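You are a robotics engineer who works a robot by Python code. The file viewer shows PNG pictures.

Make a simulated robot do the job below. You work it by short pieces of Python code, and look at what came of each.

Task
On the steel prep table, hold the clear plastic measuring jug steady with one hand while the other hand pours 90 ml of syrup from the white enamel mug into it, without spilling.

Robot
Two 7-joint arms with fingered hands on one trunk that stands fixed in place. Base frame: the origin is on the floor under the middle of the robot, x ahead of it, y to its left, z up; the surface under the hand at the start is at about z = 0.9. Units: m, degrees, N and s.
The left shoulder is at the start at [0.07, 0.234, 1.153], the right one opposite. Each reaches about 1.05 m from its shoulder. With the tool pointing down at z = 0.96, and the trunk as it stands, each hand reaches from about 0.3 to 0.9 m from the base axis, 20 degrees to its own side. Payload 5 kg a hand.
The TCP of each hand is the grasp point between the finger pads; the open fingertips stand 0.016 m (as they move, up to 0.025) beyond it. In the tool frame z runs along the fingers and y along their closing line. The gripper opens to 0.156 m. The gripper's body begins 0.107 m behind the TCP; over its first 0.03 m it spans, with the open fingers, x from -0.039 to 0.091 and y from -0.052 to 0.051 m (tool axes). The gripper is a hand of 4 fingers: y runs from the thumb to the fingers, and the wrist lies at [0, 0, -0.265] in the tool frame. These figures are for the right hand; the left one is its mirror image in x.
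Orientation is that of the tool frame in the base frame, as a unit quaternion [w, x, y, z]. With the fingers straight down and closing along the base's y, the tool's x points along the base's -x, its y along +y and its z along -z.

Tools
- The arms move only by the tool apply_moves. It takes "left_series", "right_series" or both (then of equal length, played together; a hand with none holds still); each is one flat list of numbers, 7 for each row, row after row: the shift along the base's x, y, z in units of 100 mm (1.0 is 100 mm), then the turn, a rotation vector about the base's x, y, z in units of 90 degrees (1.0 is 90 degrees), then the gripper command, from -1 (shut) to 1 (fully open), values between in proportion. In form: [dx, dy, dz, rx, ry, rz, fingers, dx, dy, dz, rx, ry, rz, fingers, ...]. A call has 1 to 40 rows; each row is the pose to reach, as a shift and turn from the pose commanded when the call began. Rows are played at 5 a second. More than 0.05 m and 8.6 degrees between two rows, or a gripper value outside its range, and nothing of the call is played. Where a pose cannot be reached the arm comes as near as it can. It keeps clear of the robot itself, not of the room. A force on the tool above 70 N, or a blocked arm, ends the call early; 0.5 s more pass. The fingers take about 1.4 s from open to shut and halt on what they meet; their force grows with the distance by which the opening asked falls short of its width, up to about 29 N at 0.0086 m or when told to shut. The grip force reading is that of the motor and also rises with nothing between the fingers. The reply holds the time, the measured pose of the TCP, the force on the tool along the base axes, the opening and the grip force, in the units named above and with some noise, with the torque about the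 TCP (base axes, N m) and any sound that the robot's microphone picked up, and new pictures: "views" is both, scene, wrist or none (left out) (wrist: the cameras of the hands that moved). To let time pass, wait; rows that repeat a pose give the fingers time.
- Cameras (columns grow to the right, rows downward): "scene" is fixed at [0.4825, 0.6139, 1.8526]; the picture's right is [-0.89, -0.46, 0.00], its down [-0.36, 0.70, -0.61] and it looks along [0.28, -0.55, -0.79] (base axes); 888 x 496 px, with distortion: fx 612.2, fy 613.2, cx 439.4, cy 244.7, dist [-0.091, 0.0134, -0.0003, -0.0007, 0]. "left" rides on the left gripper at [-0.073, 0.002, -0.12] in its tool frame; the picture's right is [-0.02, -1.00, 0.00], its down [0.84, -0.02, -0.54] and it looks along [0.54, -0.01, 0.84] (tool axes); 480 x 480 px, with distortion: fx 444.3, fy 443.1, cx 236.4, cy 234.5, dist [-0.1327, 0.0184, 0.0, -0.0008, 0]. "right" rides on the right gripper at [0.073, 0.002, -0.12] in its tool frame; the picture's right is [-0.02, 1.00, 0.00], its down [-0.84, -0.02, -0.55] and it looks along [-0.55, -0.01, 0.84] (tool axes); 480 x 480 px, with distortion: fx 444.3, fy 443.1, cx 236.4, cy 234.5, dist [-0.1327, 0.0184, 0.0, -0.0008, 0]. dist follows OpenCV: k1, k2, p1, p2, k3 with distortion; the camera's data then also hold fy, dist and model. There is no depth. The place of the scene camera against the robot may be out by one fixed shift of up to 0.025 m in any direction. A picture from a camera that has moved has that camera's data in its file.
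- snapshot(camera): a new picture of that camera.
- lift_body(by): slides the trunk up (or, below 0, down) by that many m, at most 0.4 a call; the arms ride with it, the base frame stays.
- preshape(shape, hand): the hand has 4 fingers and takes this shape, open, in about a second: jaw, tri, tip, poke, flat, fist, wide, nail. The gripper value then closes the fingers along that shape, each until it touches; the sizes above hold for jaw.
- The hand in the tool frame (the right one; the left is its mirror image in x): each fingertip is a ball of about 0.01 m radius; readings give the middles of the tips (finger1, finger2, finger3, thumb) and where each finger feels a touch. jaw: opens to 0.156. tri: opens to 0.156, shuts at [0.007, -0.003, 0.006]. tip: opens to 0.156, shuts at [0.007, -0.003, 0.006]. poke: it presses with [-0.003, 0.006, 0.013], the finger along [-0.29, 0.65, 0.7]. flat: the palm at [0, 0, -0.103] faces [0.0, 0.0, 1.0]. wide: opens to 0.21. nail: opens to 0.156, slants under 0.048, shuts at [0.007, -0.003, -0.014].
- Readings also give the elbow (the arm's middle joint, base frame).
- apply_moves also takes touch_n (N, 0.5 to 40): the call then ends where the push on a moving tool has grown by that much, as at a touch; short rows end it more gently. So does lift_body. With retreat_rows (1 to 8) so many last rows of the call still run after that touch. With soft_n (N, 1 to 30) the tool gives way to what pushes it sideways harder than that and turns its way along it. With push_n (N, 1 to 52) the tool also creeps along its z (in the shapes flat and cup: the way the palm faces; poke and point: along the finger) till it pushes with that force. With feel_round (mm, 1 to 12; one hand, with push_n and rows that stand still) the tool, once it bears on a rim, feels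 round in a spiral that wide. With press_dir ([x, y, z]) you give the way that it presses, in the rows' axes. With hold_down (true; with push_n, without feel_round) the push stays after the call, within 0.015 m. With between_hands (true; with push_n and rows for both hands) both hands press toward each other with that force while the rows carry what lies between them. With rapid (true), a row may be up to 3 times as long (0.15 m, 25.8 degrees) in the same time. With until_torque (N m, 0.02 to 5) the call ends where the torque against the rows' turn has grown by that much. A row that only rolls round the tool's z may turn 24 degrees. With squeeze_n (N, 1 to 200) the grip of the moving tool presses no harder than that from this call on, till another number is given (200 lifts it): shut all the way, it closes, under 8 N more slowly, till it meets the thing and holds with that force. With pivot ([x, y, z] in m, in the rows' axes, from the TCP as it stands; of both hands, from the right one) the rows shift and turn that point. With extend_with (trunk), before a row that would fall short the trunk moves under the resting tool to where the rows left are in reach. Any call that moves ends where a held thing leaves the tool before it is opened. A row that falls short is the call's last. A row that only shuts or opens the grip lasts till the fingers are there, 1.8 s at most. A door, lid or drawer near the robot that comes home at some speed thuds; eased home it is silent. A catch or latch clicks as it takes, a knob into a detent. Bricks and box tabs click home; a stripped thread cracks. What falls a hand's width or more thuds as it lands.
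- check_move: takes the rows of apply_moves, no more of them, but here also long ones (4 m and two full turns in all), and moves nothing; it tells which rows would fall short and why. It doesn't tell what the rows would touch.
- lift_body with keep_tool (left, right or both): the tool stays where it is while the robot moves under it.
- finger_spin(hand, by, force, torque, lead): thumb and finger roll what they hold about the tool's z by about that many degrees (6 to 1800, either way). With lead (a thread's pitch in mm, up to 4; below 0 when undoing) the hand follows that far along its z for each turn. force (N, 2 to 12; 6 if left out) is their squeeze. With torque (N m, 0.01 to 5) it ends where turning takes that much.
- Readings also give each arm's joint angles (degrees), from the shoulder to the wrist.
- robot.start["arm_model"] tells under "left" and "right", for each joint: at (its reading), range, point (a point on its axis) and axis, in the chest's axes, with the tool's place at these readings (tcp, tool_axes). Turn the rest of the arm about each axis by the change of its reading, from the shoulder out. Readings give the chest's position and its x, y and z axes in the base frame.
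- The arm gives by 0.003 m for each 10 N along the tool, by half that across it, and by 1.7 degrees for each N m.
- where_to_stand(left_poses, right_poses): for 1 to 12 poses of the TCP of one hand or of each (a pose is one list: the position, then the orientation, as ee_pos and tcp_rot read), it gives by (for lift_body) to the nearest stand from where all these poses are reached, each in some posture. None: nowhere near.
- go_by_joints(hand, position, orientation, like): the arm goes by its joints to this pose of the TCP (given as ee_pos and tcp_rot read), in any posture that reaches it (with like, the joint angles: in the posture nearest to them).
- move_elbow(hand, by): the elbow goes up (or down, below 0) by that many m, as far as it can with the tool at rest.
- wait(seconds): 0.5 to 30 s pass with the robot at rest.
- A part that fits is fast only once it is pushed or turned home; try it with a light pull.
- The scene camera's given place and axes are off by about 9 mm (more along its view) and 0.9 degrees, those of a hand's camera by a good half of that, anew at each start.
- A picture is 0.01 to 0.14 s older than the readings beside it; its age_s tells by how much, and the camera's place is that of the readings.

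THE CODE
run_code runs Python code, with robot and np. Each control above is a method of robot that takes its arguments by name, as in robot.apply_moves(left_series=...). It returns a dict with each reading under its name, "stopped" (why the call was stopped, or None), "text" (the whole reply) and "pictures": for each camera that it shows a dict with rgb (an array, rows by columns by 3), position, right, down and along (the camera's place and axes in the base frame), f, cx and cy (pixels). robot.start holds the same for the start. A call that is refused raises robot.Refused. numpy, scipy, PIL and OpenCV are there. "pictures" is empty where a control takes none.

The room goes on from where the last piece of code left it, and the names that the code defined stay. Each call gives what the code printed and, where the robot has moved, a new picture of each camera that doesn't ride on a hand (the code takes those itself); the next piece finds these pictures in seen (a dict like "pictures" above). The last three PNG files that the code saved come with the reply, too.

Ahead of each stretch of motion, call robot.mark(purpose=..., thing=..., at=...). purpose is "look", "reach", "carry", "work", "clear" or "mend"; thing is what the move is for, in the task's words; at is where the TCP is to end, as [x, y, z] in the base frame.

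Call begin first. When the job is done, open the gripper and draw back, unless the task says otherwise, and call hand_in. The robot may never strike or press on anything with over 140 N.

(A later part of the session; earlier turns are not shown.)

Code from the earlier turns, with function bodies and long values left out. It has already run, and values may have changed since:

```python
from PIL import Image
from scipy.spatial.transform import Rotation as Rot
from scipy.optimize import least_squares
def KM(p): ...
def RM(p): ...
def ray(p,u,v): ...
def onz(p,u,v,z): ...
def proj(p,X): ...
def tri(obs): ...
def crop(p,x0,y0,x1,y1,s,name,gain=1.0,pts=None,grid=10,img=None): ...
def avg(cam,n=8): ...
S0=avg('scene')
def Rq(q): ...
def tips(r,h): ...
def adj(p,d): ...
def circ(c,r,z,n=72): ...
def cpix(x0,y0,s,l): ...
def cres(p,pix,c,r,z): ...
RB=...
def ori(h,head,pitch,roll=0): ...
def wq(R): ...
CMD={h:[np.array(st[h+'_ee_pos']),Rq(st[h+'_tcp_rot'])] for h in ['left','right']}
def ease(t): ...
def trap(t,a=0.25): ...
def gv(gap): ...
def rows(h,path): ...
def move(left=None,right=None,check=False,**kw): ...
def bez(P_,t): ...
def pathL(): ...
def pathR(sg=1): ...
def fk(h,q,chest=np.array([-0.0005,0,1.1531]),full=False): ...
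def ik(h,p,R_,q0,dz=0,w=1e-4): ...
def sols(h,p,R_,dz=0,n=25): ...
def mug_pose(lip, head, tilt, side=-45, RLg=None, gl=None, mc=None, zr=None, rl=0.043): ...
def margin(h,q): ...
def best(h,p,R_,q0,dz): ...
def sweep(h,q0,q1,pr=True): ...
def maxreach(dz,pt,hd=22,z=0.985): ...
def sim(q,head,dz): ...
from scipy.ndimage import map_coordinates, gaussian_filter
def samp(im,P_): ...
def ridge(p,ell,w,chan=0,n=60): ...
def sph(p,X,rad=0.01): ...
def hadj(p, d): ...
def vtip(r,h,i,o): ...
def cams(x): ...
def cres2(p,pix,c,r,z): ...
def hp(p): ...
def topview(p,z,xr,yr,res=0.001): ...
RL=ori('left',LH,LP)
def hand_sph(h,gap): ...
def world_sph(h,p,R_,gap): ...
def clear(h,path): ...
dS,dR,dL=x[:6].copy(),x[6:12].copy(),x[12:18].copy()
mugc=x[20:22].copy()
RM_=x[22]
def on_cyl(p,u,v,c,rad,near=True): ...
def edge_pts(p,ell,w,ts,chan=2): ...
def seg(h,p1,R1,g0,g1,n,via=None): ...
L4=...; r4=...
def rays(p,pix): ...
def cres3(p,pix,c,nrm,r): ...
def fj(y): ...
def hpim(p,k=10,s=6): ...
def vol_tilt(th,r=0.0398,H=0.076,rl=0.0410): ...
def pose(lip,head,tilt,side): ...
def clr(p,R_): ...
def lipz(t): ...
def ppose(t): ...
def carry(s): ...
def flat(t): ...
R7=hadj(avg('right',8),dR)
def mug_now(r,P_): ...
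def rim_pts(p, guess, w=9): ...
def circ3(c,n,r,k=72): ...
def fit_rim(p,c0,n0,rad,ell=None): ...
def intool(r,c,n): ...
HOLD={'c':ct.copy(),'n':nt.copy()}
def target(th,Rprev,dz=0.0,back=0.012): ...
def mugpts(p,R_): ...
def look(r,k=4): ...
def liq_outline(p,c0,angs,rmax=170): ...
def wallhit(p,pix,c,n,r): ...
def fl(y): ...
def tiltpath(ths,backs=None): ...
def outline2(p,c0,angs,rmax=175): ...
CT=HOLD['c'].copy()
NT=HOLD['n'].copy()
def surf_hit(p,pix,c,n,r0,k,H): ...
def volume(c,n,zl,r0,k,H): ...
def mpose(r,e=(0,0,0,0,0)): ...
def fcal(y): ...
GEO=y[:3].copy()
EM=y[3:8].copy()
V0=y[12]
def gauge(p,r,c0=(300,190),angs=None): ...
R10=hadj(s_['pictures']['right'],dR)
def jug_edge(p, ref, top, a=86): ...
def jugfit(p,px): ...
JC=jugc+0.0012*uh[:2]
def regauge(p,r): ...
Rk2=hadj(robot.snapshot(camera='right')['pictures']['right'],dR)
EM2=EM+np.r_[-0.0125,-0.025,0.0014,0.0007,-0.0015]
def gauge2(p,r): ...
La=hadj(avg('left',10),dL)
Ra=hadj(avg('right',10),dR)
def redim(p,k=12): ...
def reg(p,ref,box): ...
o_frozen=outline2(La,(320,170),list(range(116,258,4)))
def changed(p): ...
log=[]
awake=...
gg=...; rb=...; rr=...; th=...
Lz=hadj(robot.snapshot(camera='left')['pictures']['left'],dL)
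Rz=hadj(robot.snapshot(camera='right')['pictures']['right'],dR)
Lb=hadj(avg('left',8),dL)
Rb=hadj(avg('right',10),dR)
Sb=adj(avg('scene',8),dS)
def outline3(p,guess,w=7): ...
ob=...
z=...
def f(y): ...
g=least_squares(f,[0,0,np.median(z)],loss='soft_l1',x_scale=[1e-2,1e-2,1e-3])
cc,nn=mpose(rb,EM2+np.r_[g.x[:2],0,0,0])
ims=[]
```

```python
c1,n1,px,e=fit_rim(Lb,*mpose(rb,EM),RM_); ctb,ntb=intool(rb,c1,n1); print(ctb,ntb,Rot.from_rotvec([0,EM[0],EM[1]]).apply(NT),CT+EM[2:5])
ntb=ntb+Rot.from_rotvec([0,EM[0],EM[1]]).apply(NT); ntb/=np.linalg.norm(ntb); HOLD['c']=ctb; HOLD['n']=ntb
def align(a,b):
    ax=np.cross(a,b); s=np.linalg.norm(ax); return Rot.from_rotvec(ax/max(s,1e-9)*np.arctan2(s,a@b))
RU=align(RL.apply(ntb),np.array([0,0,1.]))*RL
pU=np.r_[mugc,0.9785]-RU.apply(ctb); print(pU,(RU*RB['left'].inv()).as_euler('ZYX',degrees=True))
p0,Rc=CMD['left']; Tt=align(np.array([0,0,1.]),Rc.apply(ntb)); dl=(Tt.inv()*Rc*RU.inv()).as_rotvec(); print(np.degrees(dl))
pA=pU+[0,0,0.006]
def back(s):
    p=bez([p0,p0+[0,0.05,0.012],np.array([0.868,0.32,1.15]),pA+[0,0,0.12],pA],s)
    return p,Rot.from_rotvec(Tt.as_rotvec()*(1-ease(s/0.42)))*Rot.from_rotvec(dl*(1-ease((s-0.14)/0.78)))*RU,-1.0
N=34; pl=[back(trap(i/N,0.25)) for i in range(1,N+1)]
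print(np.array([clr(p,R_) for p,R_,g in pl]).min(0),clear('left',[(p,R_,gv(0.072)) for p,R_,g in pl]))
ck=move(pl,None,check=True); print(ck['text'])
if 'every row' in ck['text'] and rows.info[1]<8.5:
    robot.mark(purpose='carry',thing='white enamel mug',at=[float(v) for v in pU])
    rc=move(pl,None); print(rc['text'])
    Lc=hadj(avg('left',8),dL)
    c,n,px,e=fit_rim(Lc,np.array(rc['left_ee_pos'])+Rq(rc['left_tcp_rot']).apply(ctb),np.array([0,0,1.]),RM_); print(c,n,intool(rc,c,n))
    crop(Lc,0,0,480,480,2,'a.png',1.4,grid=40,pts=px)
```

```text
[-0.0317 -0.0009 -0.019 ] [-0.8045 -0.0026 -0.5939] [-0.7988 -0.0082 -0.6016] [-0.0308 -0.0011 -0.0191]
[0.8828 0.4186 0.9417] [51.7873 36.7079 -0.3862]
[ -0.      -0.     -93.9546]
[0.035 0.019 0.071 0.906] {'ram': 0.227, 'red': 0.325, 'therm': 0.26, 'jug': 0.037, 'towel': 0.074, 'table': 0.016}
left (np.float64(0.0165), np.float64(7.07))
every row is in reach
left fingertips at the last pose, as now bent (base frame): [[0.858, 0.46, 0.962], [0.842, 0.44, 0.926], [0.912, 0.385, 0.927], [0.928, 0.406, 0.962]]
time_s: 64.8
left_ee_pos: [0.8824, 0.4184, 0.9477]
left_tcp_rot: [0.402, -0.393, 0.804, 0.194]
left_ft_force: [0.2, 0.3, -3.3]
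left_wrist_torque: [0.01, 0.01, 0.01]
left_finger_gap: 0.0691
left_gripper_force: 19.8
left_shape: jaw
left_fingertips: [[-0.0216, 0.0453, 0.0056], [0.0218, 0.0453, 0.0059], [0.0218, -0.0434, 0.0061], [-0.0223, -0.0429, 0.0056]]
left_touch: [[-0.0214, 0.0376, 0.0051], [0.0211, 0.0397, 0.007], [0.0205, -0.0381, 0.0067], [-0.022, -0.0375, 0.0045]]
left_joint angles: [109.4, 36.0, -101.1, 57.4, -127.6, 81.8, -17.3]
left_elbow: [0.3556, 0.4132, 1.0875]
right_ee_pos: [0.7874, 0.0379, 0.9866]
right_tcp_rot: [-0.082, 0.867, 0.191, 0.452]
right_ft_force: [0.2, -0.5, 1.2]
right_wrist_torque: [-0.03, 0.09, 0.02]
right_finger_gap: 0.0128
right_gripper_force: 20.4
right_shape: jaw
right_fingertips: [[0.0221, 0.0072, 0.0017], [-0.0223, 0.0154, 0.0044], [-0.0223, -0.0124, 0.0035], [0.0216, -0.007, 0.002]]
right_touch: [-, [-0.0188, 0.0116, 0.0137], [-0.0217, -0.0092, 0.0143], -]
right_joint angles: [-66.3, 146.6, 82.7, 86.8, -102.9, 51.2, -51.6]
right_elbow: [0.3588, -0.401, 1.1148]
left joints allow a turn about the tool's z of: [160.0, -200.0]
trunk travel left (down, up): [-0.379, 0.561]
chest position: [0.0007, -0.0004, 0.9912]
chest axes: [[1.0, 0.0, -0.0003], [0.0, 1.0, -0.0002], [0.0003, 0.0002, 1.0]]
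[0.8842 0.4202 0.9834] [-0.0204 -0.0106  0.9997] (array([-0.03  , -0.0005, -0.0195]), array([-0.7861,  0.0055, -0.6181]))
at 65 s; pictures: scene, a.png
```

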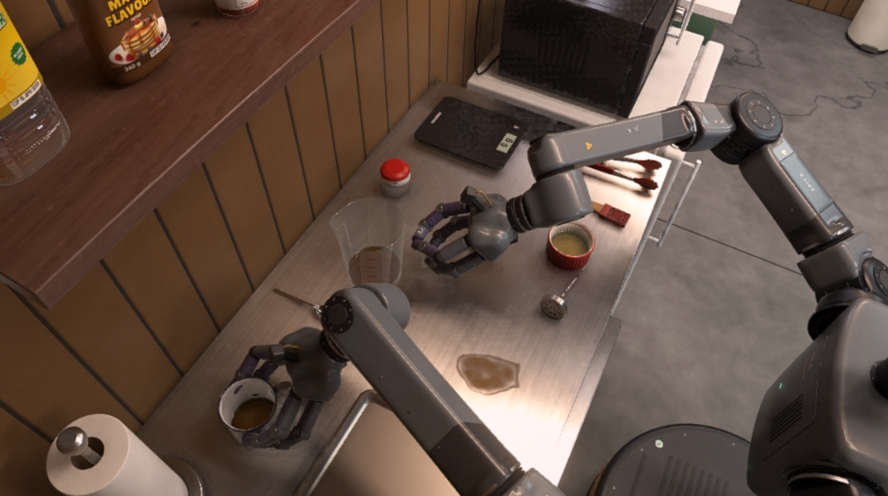

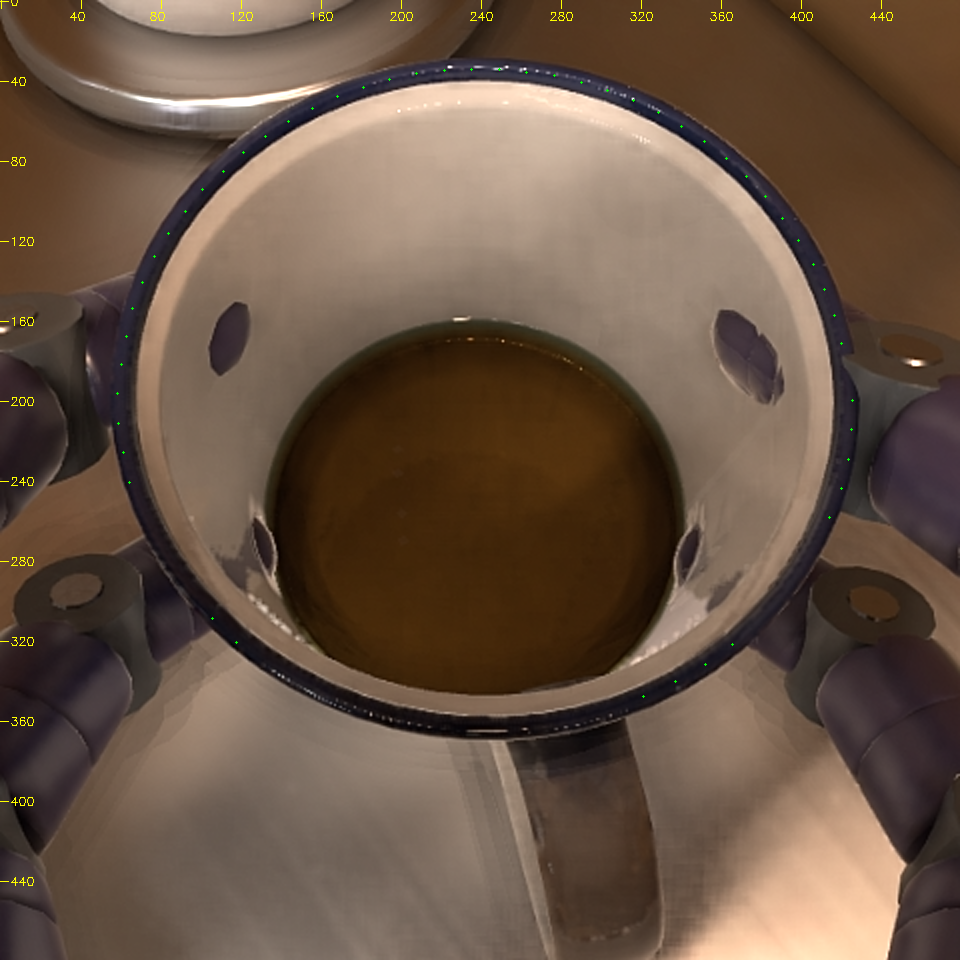

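```python
Dn=align(np.array([-0.016,-0.010,1.])/np.linalg.norm([-0.016,-0.010,1.]),np.array([0,0,1.])); RU2=Dn*RU
p0=CMD['left'][0]; pl=[]
for i,dz in enumerate((0.0015,0.0035,0.005,0.0062,0.0074,0.0086)):
    pl.append((p0-[0,0,dz],Rot.from_rotvec(Dn.as_rotvec()*min(1,(i+1)/2))*RU,-1.0))
rd=move(pl,None,touch_n=3.5); print(rd['text'])
Ld=hadj(avg('left',8),dL); Rd=hadj(avg('right',10),dR)
c,n,px,e=fit_rim(Ld,np.array(rd['left_ee_pos'])+Rq(rd['left_tcp_rot']).apply([-0.03,-0.0005,-0.0195]),np.array([0,0,1.]),RM_); print(c,n)
print(reg(Rd,R7,(150,5,330,28)),reg(Rd,R7,(225,214,275,224)))
for p in (R7,Ra,Rd): print(np.round(p['rgb'][52:77,231:234,0].mean(1)).astype(int))
ims=[]
for p in (R7,Ra,Rd):
    im=p['rgb'].astype(float); m=im[45:100,150:320].mean(); ims.append(crop(p,144,45,324,100,7,'a.png',1,grid=10,img=np.clip((im-m)*3.5+130,0,255)))
Image.fromarray(np.vstack(ims)).save('a.png')
```

```text
time_s: 66.5
left_ee_pos: [0.8827, 0.4186, 0.9428]
left_tcp_rot: [0.395, -0.392, 0.808, 0.194]
left_ft_force: [0.4, -0.2, -1.0]
left_wrist_torque: [-0.03, 0.02, -0.02]
left_finger_gap: 0.0691
left_gripper_force: 19.9
left_shape: jaw
left_fingertips: [[-0.0216, 0.0453, 0.0056], [0.0218, 0.0453, 0.0059], [0.0218, -0.0434, 0.0061], [-0.0235, -0.0426, 0.006]]
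left_touch: [[-0.0206, 0.0377, 0.0044], [0.0205, 0.0389, 0.0062], [0.0209, -0.0379, 0.0072], [-0.0222, -0.0374, 0.0052]]
left_joint angles: [109.0, 35.6, -100.8, 56.5, -127.0, 81.8, -18.0]
left_elbow: [0.3577, 0.4122, 1.0855]
right_ee_pos: [0.7873, 0.0379, 0.9865]
right_tcp_rot: [-0.082, 0.867, 0.191, 0.453]
right_ft_force: [0.2, 0.7, 0.5]
right_wrist_torque: [-0.01, 0.07, 0.0]
right_finger_gap: 0.0128
right_gripper_force: 19.5
right_shape: jaw
right_fingertips: [[0.0221, 0.0072, 0.0017], [-0.0223, 0.0154, 0.0044], [-0.0223, -0.0124, 0.0035], [0.0216, -0.007, 0.002]]
right_touch: [-, [-0.0196, 0.0117, 0.0141], [-0.0211, -0.0088, 0.0147], -]
right_joint angles: [-66.3, 146.6, 82.7, 86.8, -102.9, 51.2, -51.6]
right_elbow: [0.3588, -0.401, 1.1148]
left joints allow a turn about the tool's z of: [150.0, -200.0]
trunk travel left (down, up): [-0.377, 0.563]
chest position: [0.0006, -0.0005, 0.9912]
chest axes: [[1.0, 0.0, -0.0002], [0.0, 1.0, -0.0001], [0.0002, 0.0001, 1.0]]
stopped in row 6 (left hand): the force on the tool changed by as much as was asked; the commanded pose now lies on the row's line, as far along as the tool got
[0.8848 0.4205 0.9792] [-0.0015 -0.001   1.    ]
[ 0.98  0.2  -0.8 ] [ 0.95  0.4  -0.7 ]
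[106 106 106 106 106 106 106 105 105 105 105 106 106 105 106 106 106 105 120 144 123 113 110 108 109]
[104 104 104 104 104 103 103 100  93  90  92  93  95  95  95  93  93  93  92  93  93  93  92  92  92]
[105 106 106 106 103  95  91  92  94  95  95  95  95  95  93  93  94  94  93  93  93  92  92  92  92]
at 67 s; pictures: scene, a.png
```

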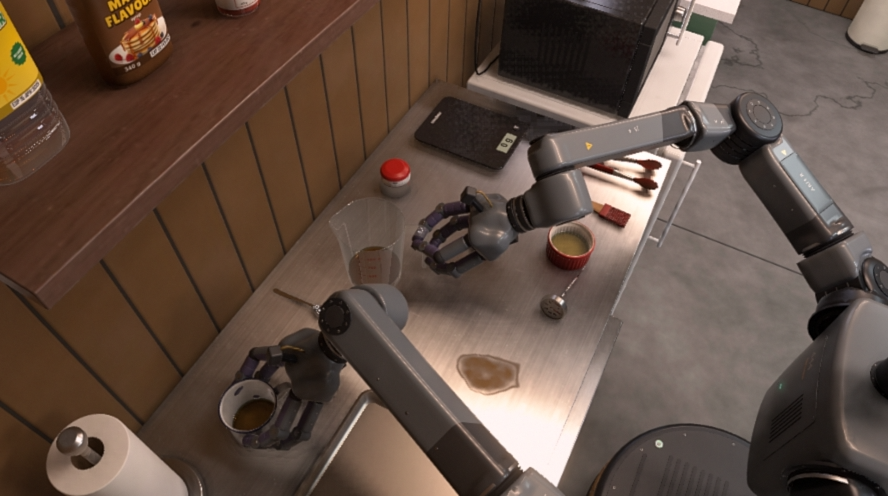

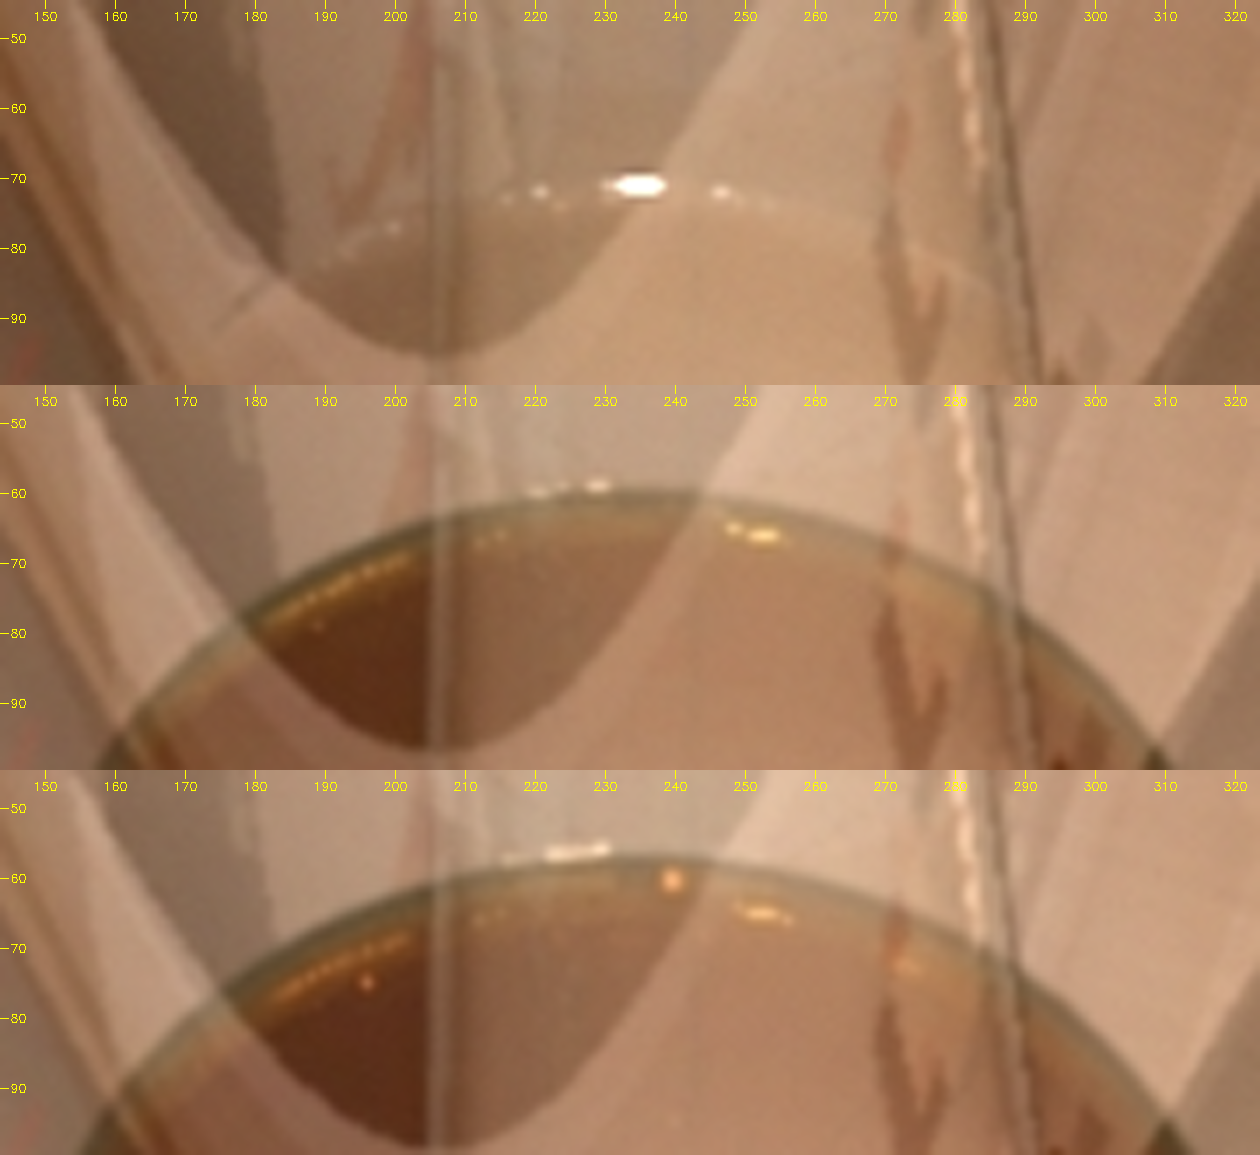

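```python
pL,RLn=CMD['left']; pR,RRn=CMD['right']
eL=pL-0.14*RLn.apply([0,0,1])+[0,0,0.02]; eR=pR-0.12*RRn.apply([0,0,1])+[0,0,0.02]
robot.mark(purpose='clear',thing='white enamel mug and measuring jug',at=[float(v) for v in eL])
re_=move([(pL,RLn,gv(0.115))],[(pR,RRn,gv(0.06))]); print(re_['text'])
Le=hadj(avg('left',8),dL); Re=hadj(avg('right',8),dR)
crop(Le,0,0,480,480,2,'a.png',1.4,grid=40); crop(Re,0,0,480,480,2,'b.png',1.4,grid=40);
```

```text
time_s: 71.7
left_ee_pos: [0.883, 0.4187, 0.9426]
left_tcp_rot: [0.396, -0.393, 0.807, 0.194]
left_ft_force: [-0.3, -0.9, -0.7]
left_mean force: [-0.07, 0.01, 0.0]
left_wrist_torque: [0.01, -0.04, 0.02]
left_finger_gap: 0.1095
left_gripper_force: 0.1
left_shape: jaw
left_fingertips: [[-0.0211, 0.0666, 0.0056], [0.0226, 0.0665, 0.0059], [0.0217, -0.0664, 0.0065], [-0.0235, -0.0671, 0.0059]]
left_joint angles: [108.9, 35.6, -100.9, 56.5, -127.1, 81.7, -17.9]
left_elbow: [0.3577, 0.4122, 1.0855]
right_ee_pos: [0.7874, 0.0379, 0.9864]
right_tcp_rot: [-0.082, 0.866, 0.191, 0.454]
right_ft_force: [0.0, -1.2, 0.2]
right_mean force: [-0.05, 0.04, 0.14]
right_wrist_torque: [-0.02, 0.0, -0.02]
right_finger_gap: 0.0598
right_gripper_force: 0.1
right_shape: jaw
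right_fingertips: [[0.0216, 0.0401, 0.0065], [-0.0224, 0.0406, 0.006], [-0.0219, -0.0397, 0.0061], [0.0213, -0.0389, 0.0057]]
right_joint angles: [-66.3, 146.5, 82.7, 86.9, -103.1, 51.1, -51.5]
right_elbow: [0.3555, -0.4016, 1.1142]
left joints allow a turn about the tool's z of: [150.0, -200.0]
right joints allow a turn about the tool's z of: [220.0, -120.0]
trunk travel left (down, up): [-0.377, 0.563]
chest position: [0.0006, -0.0005, 0.9912]
chest axes: [[1.0, 0.0, -0.0002], [0.0, 1.0, -0.0001], [0.0002, 0.0001, 1.0]]
at 72 s; pictures: scene, a.png, b.png
```

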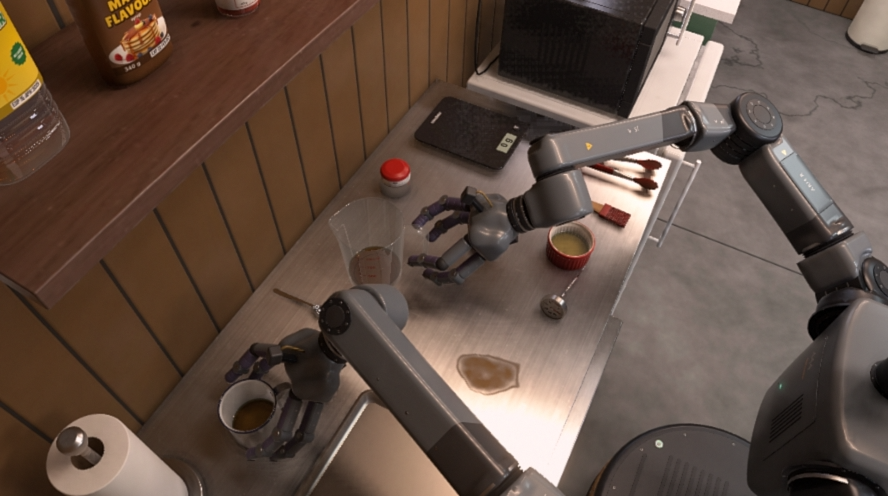

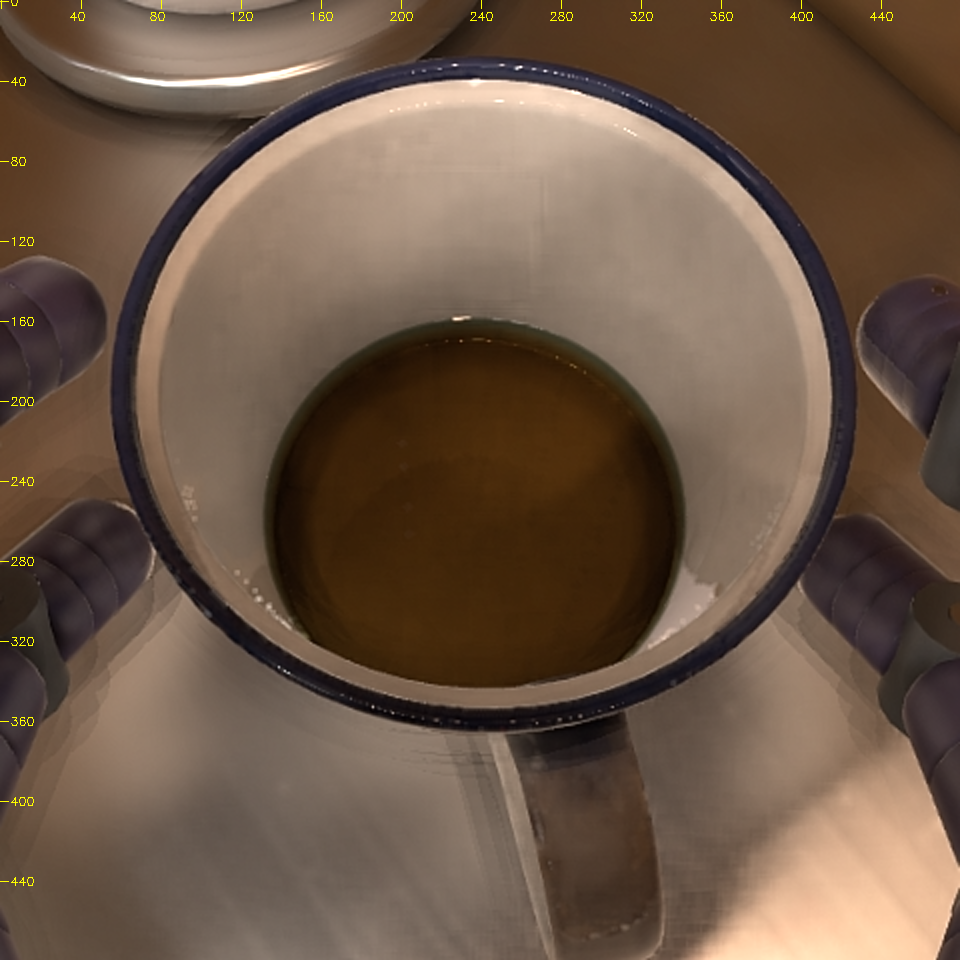

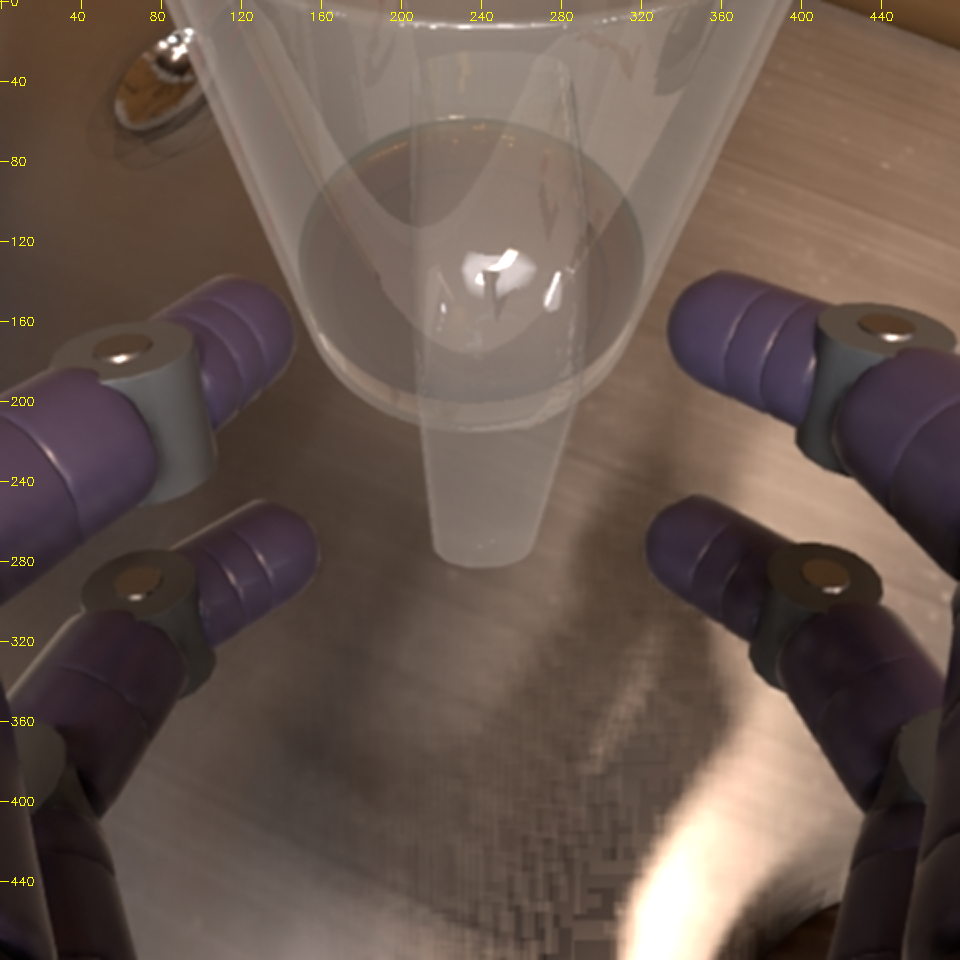

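```python
pl=seg('left',eL,RLn,gv(0.115),1.0,12); pr=seg('right',eR,RRn,gv(0.06),gv(0.12),12)
print(clear('left',pl),clear('right',pr)); ck=move(pl,pr,check=True); print(ck['text'])
if 'every row' in ck['text']:
    rf=move(pl,pr); print(rf['stopped'],rf['left_ee_pos'],rf['right_ee_pos'],rf['time_s'])
# level in the upright mug, before and after
def level(p,ell,ct0,r):
    c,n,_,_=fit_rim(p,np.array(r['left_ee_pos'])+Rq(r['left_tcp_rot']).apply(ct0),np.array([0,0,1.]),RM_)
    px=edge_pts(p,ell,6,np.arange(0,181,6),0)
    g2=least_squares(lambda y:cres2(p,px,c[:2],0.0398,y[0]),[0.92],loss='soft_l1',f_scale=2e-4)
    g3=least_squares(lambda y:cres2(p,px,c[:2],y[1],y[0]),[0.92,0.04],loss='soft_l1',f_scale=2e-4)
    return c.round(4),round(c[2]-g2.x[0],4),round(c[2]-g3.x[0],4),round(g3.x[1],4)
a=level(L4,((239.5,245),(120,106)),[-0.0355,0,-0.015],r4); b=level(Le,((237,260),(105,101)),[-0.031,-0.001,-0.0195],re_); print(a,b,np.pi*0.0398**2*(b[1]-a[1])*1e6,np.pi*0.0398**2*(b[2]-a[2])*1e6)
Sf=avg('scene',8); Lf=avg('left',4); Rf=avg('right',4)
Image.fromarray(np.vstack([crop(S0,190,160,600,480,2,'a.png',1.3,grid=0),crop(Sf,190,160,600,480,2,'a.png',1.3,grid=0)])).save('a.png')
crop(Lf,0,0,480,480,2,'b.png',1.4,grid=0); crop(Rf,0,0,480,480,2,'c.png',1.4,grid=0);
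```

```text
{'ram': 0.274, 'red': 0.318, 'therm': 0.247, 'jug': 0.099, 'towel': 0.074, 'table': 0.014} {'ram': 0.044, 'red': 0.124, 'therm': 0.106, 'jug': 0.02, 'towel': 0.453, 'table': 0.054}
left (np.float64(0.019), 0)
right (np.float64(0.0164), 0)
every row is in reach
left fingertips at the last pose, as now bent (base frame): [[0.773, 0.387, 1.062], [0.756, 0.366, 1.027], [0.862, 0.283, 1.027], [0.879, 0.305, 1.063]]
right fingertips at the last pose, as now bent (base frame): [[0.729, -0.029, 1.091], [0.707, -0.04, 1.055], [0.674, 0.033, 1.053], [0.698, 0.044, 1.089]]
None [0.8147, 0.3307, 1.0488] [0.6965, 0.0008, 1.0743] 75.0
(array([0.8852, 0.4213, 0.9791]), np.float64(0.0453), np.float64(0.0459), np.float64(0.0402)) (array([0.8853, 0.4214, 0.9787]), np.float64(0.0651), np.float64(0.0648), np.float64(0.0397)) 98.53288685444907 94.05411927015588
at 75 s; pictures: scene, a.png, b.png, c.png
```

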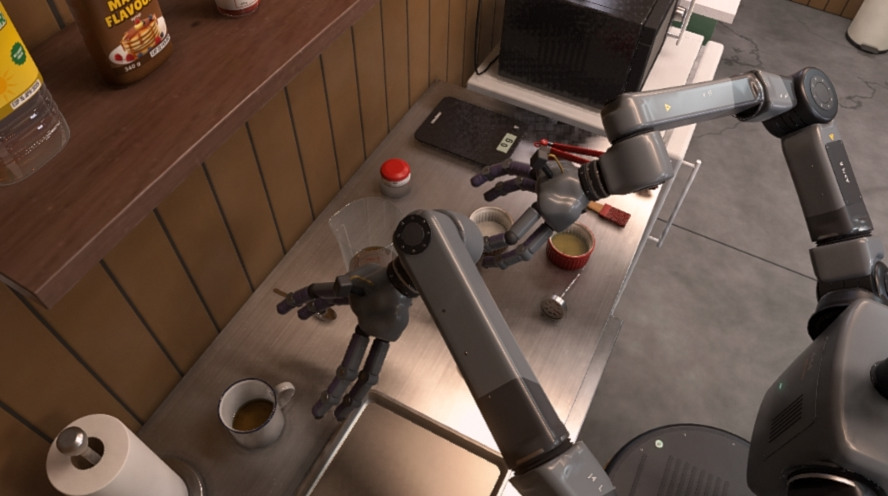

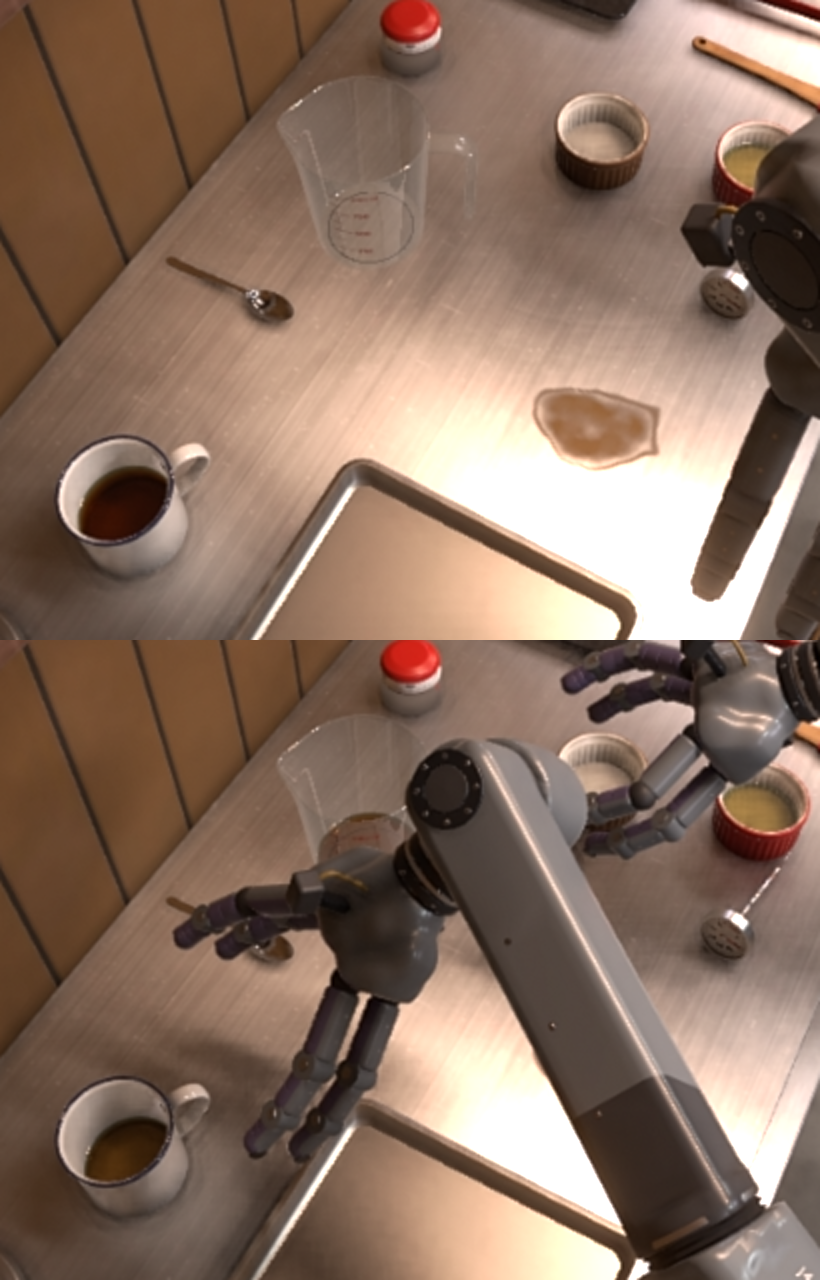

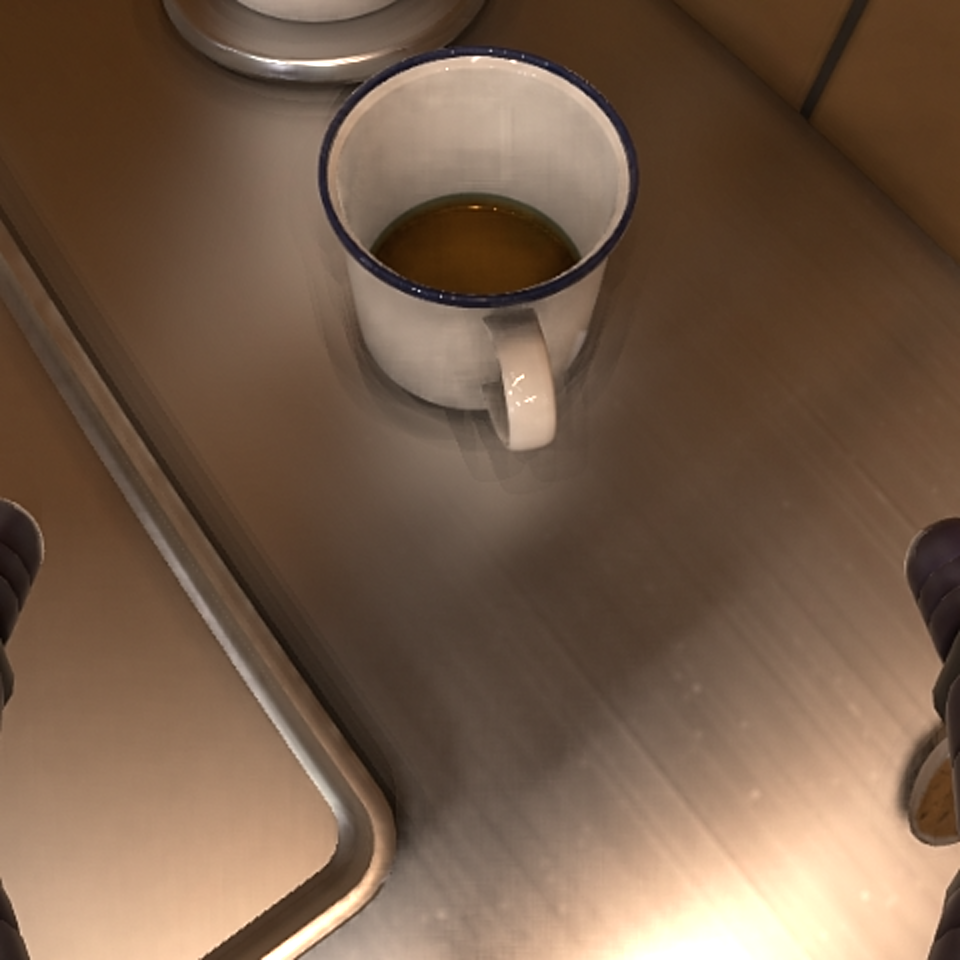

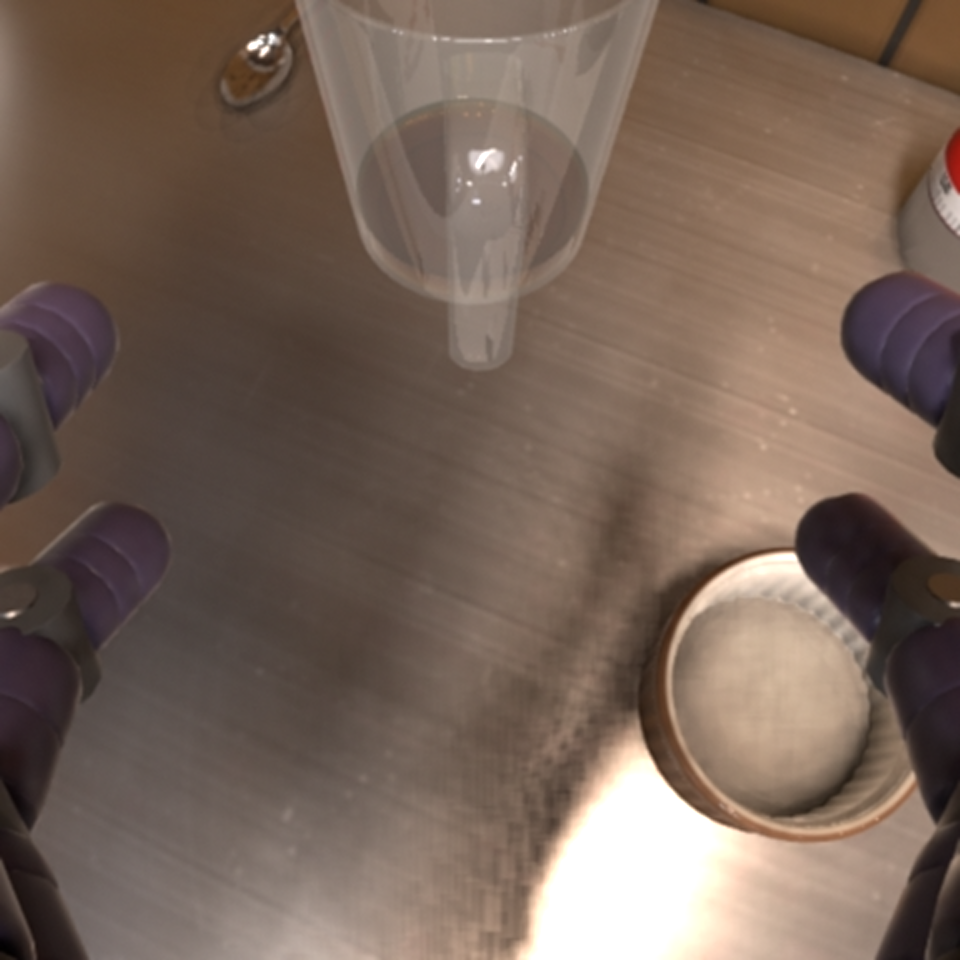

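Request:
hand_in()

```text
Handed in.
```

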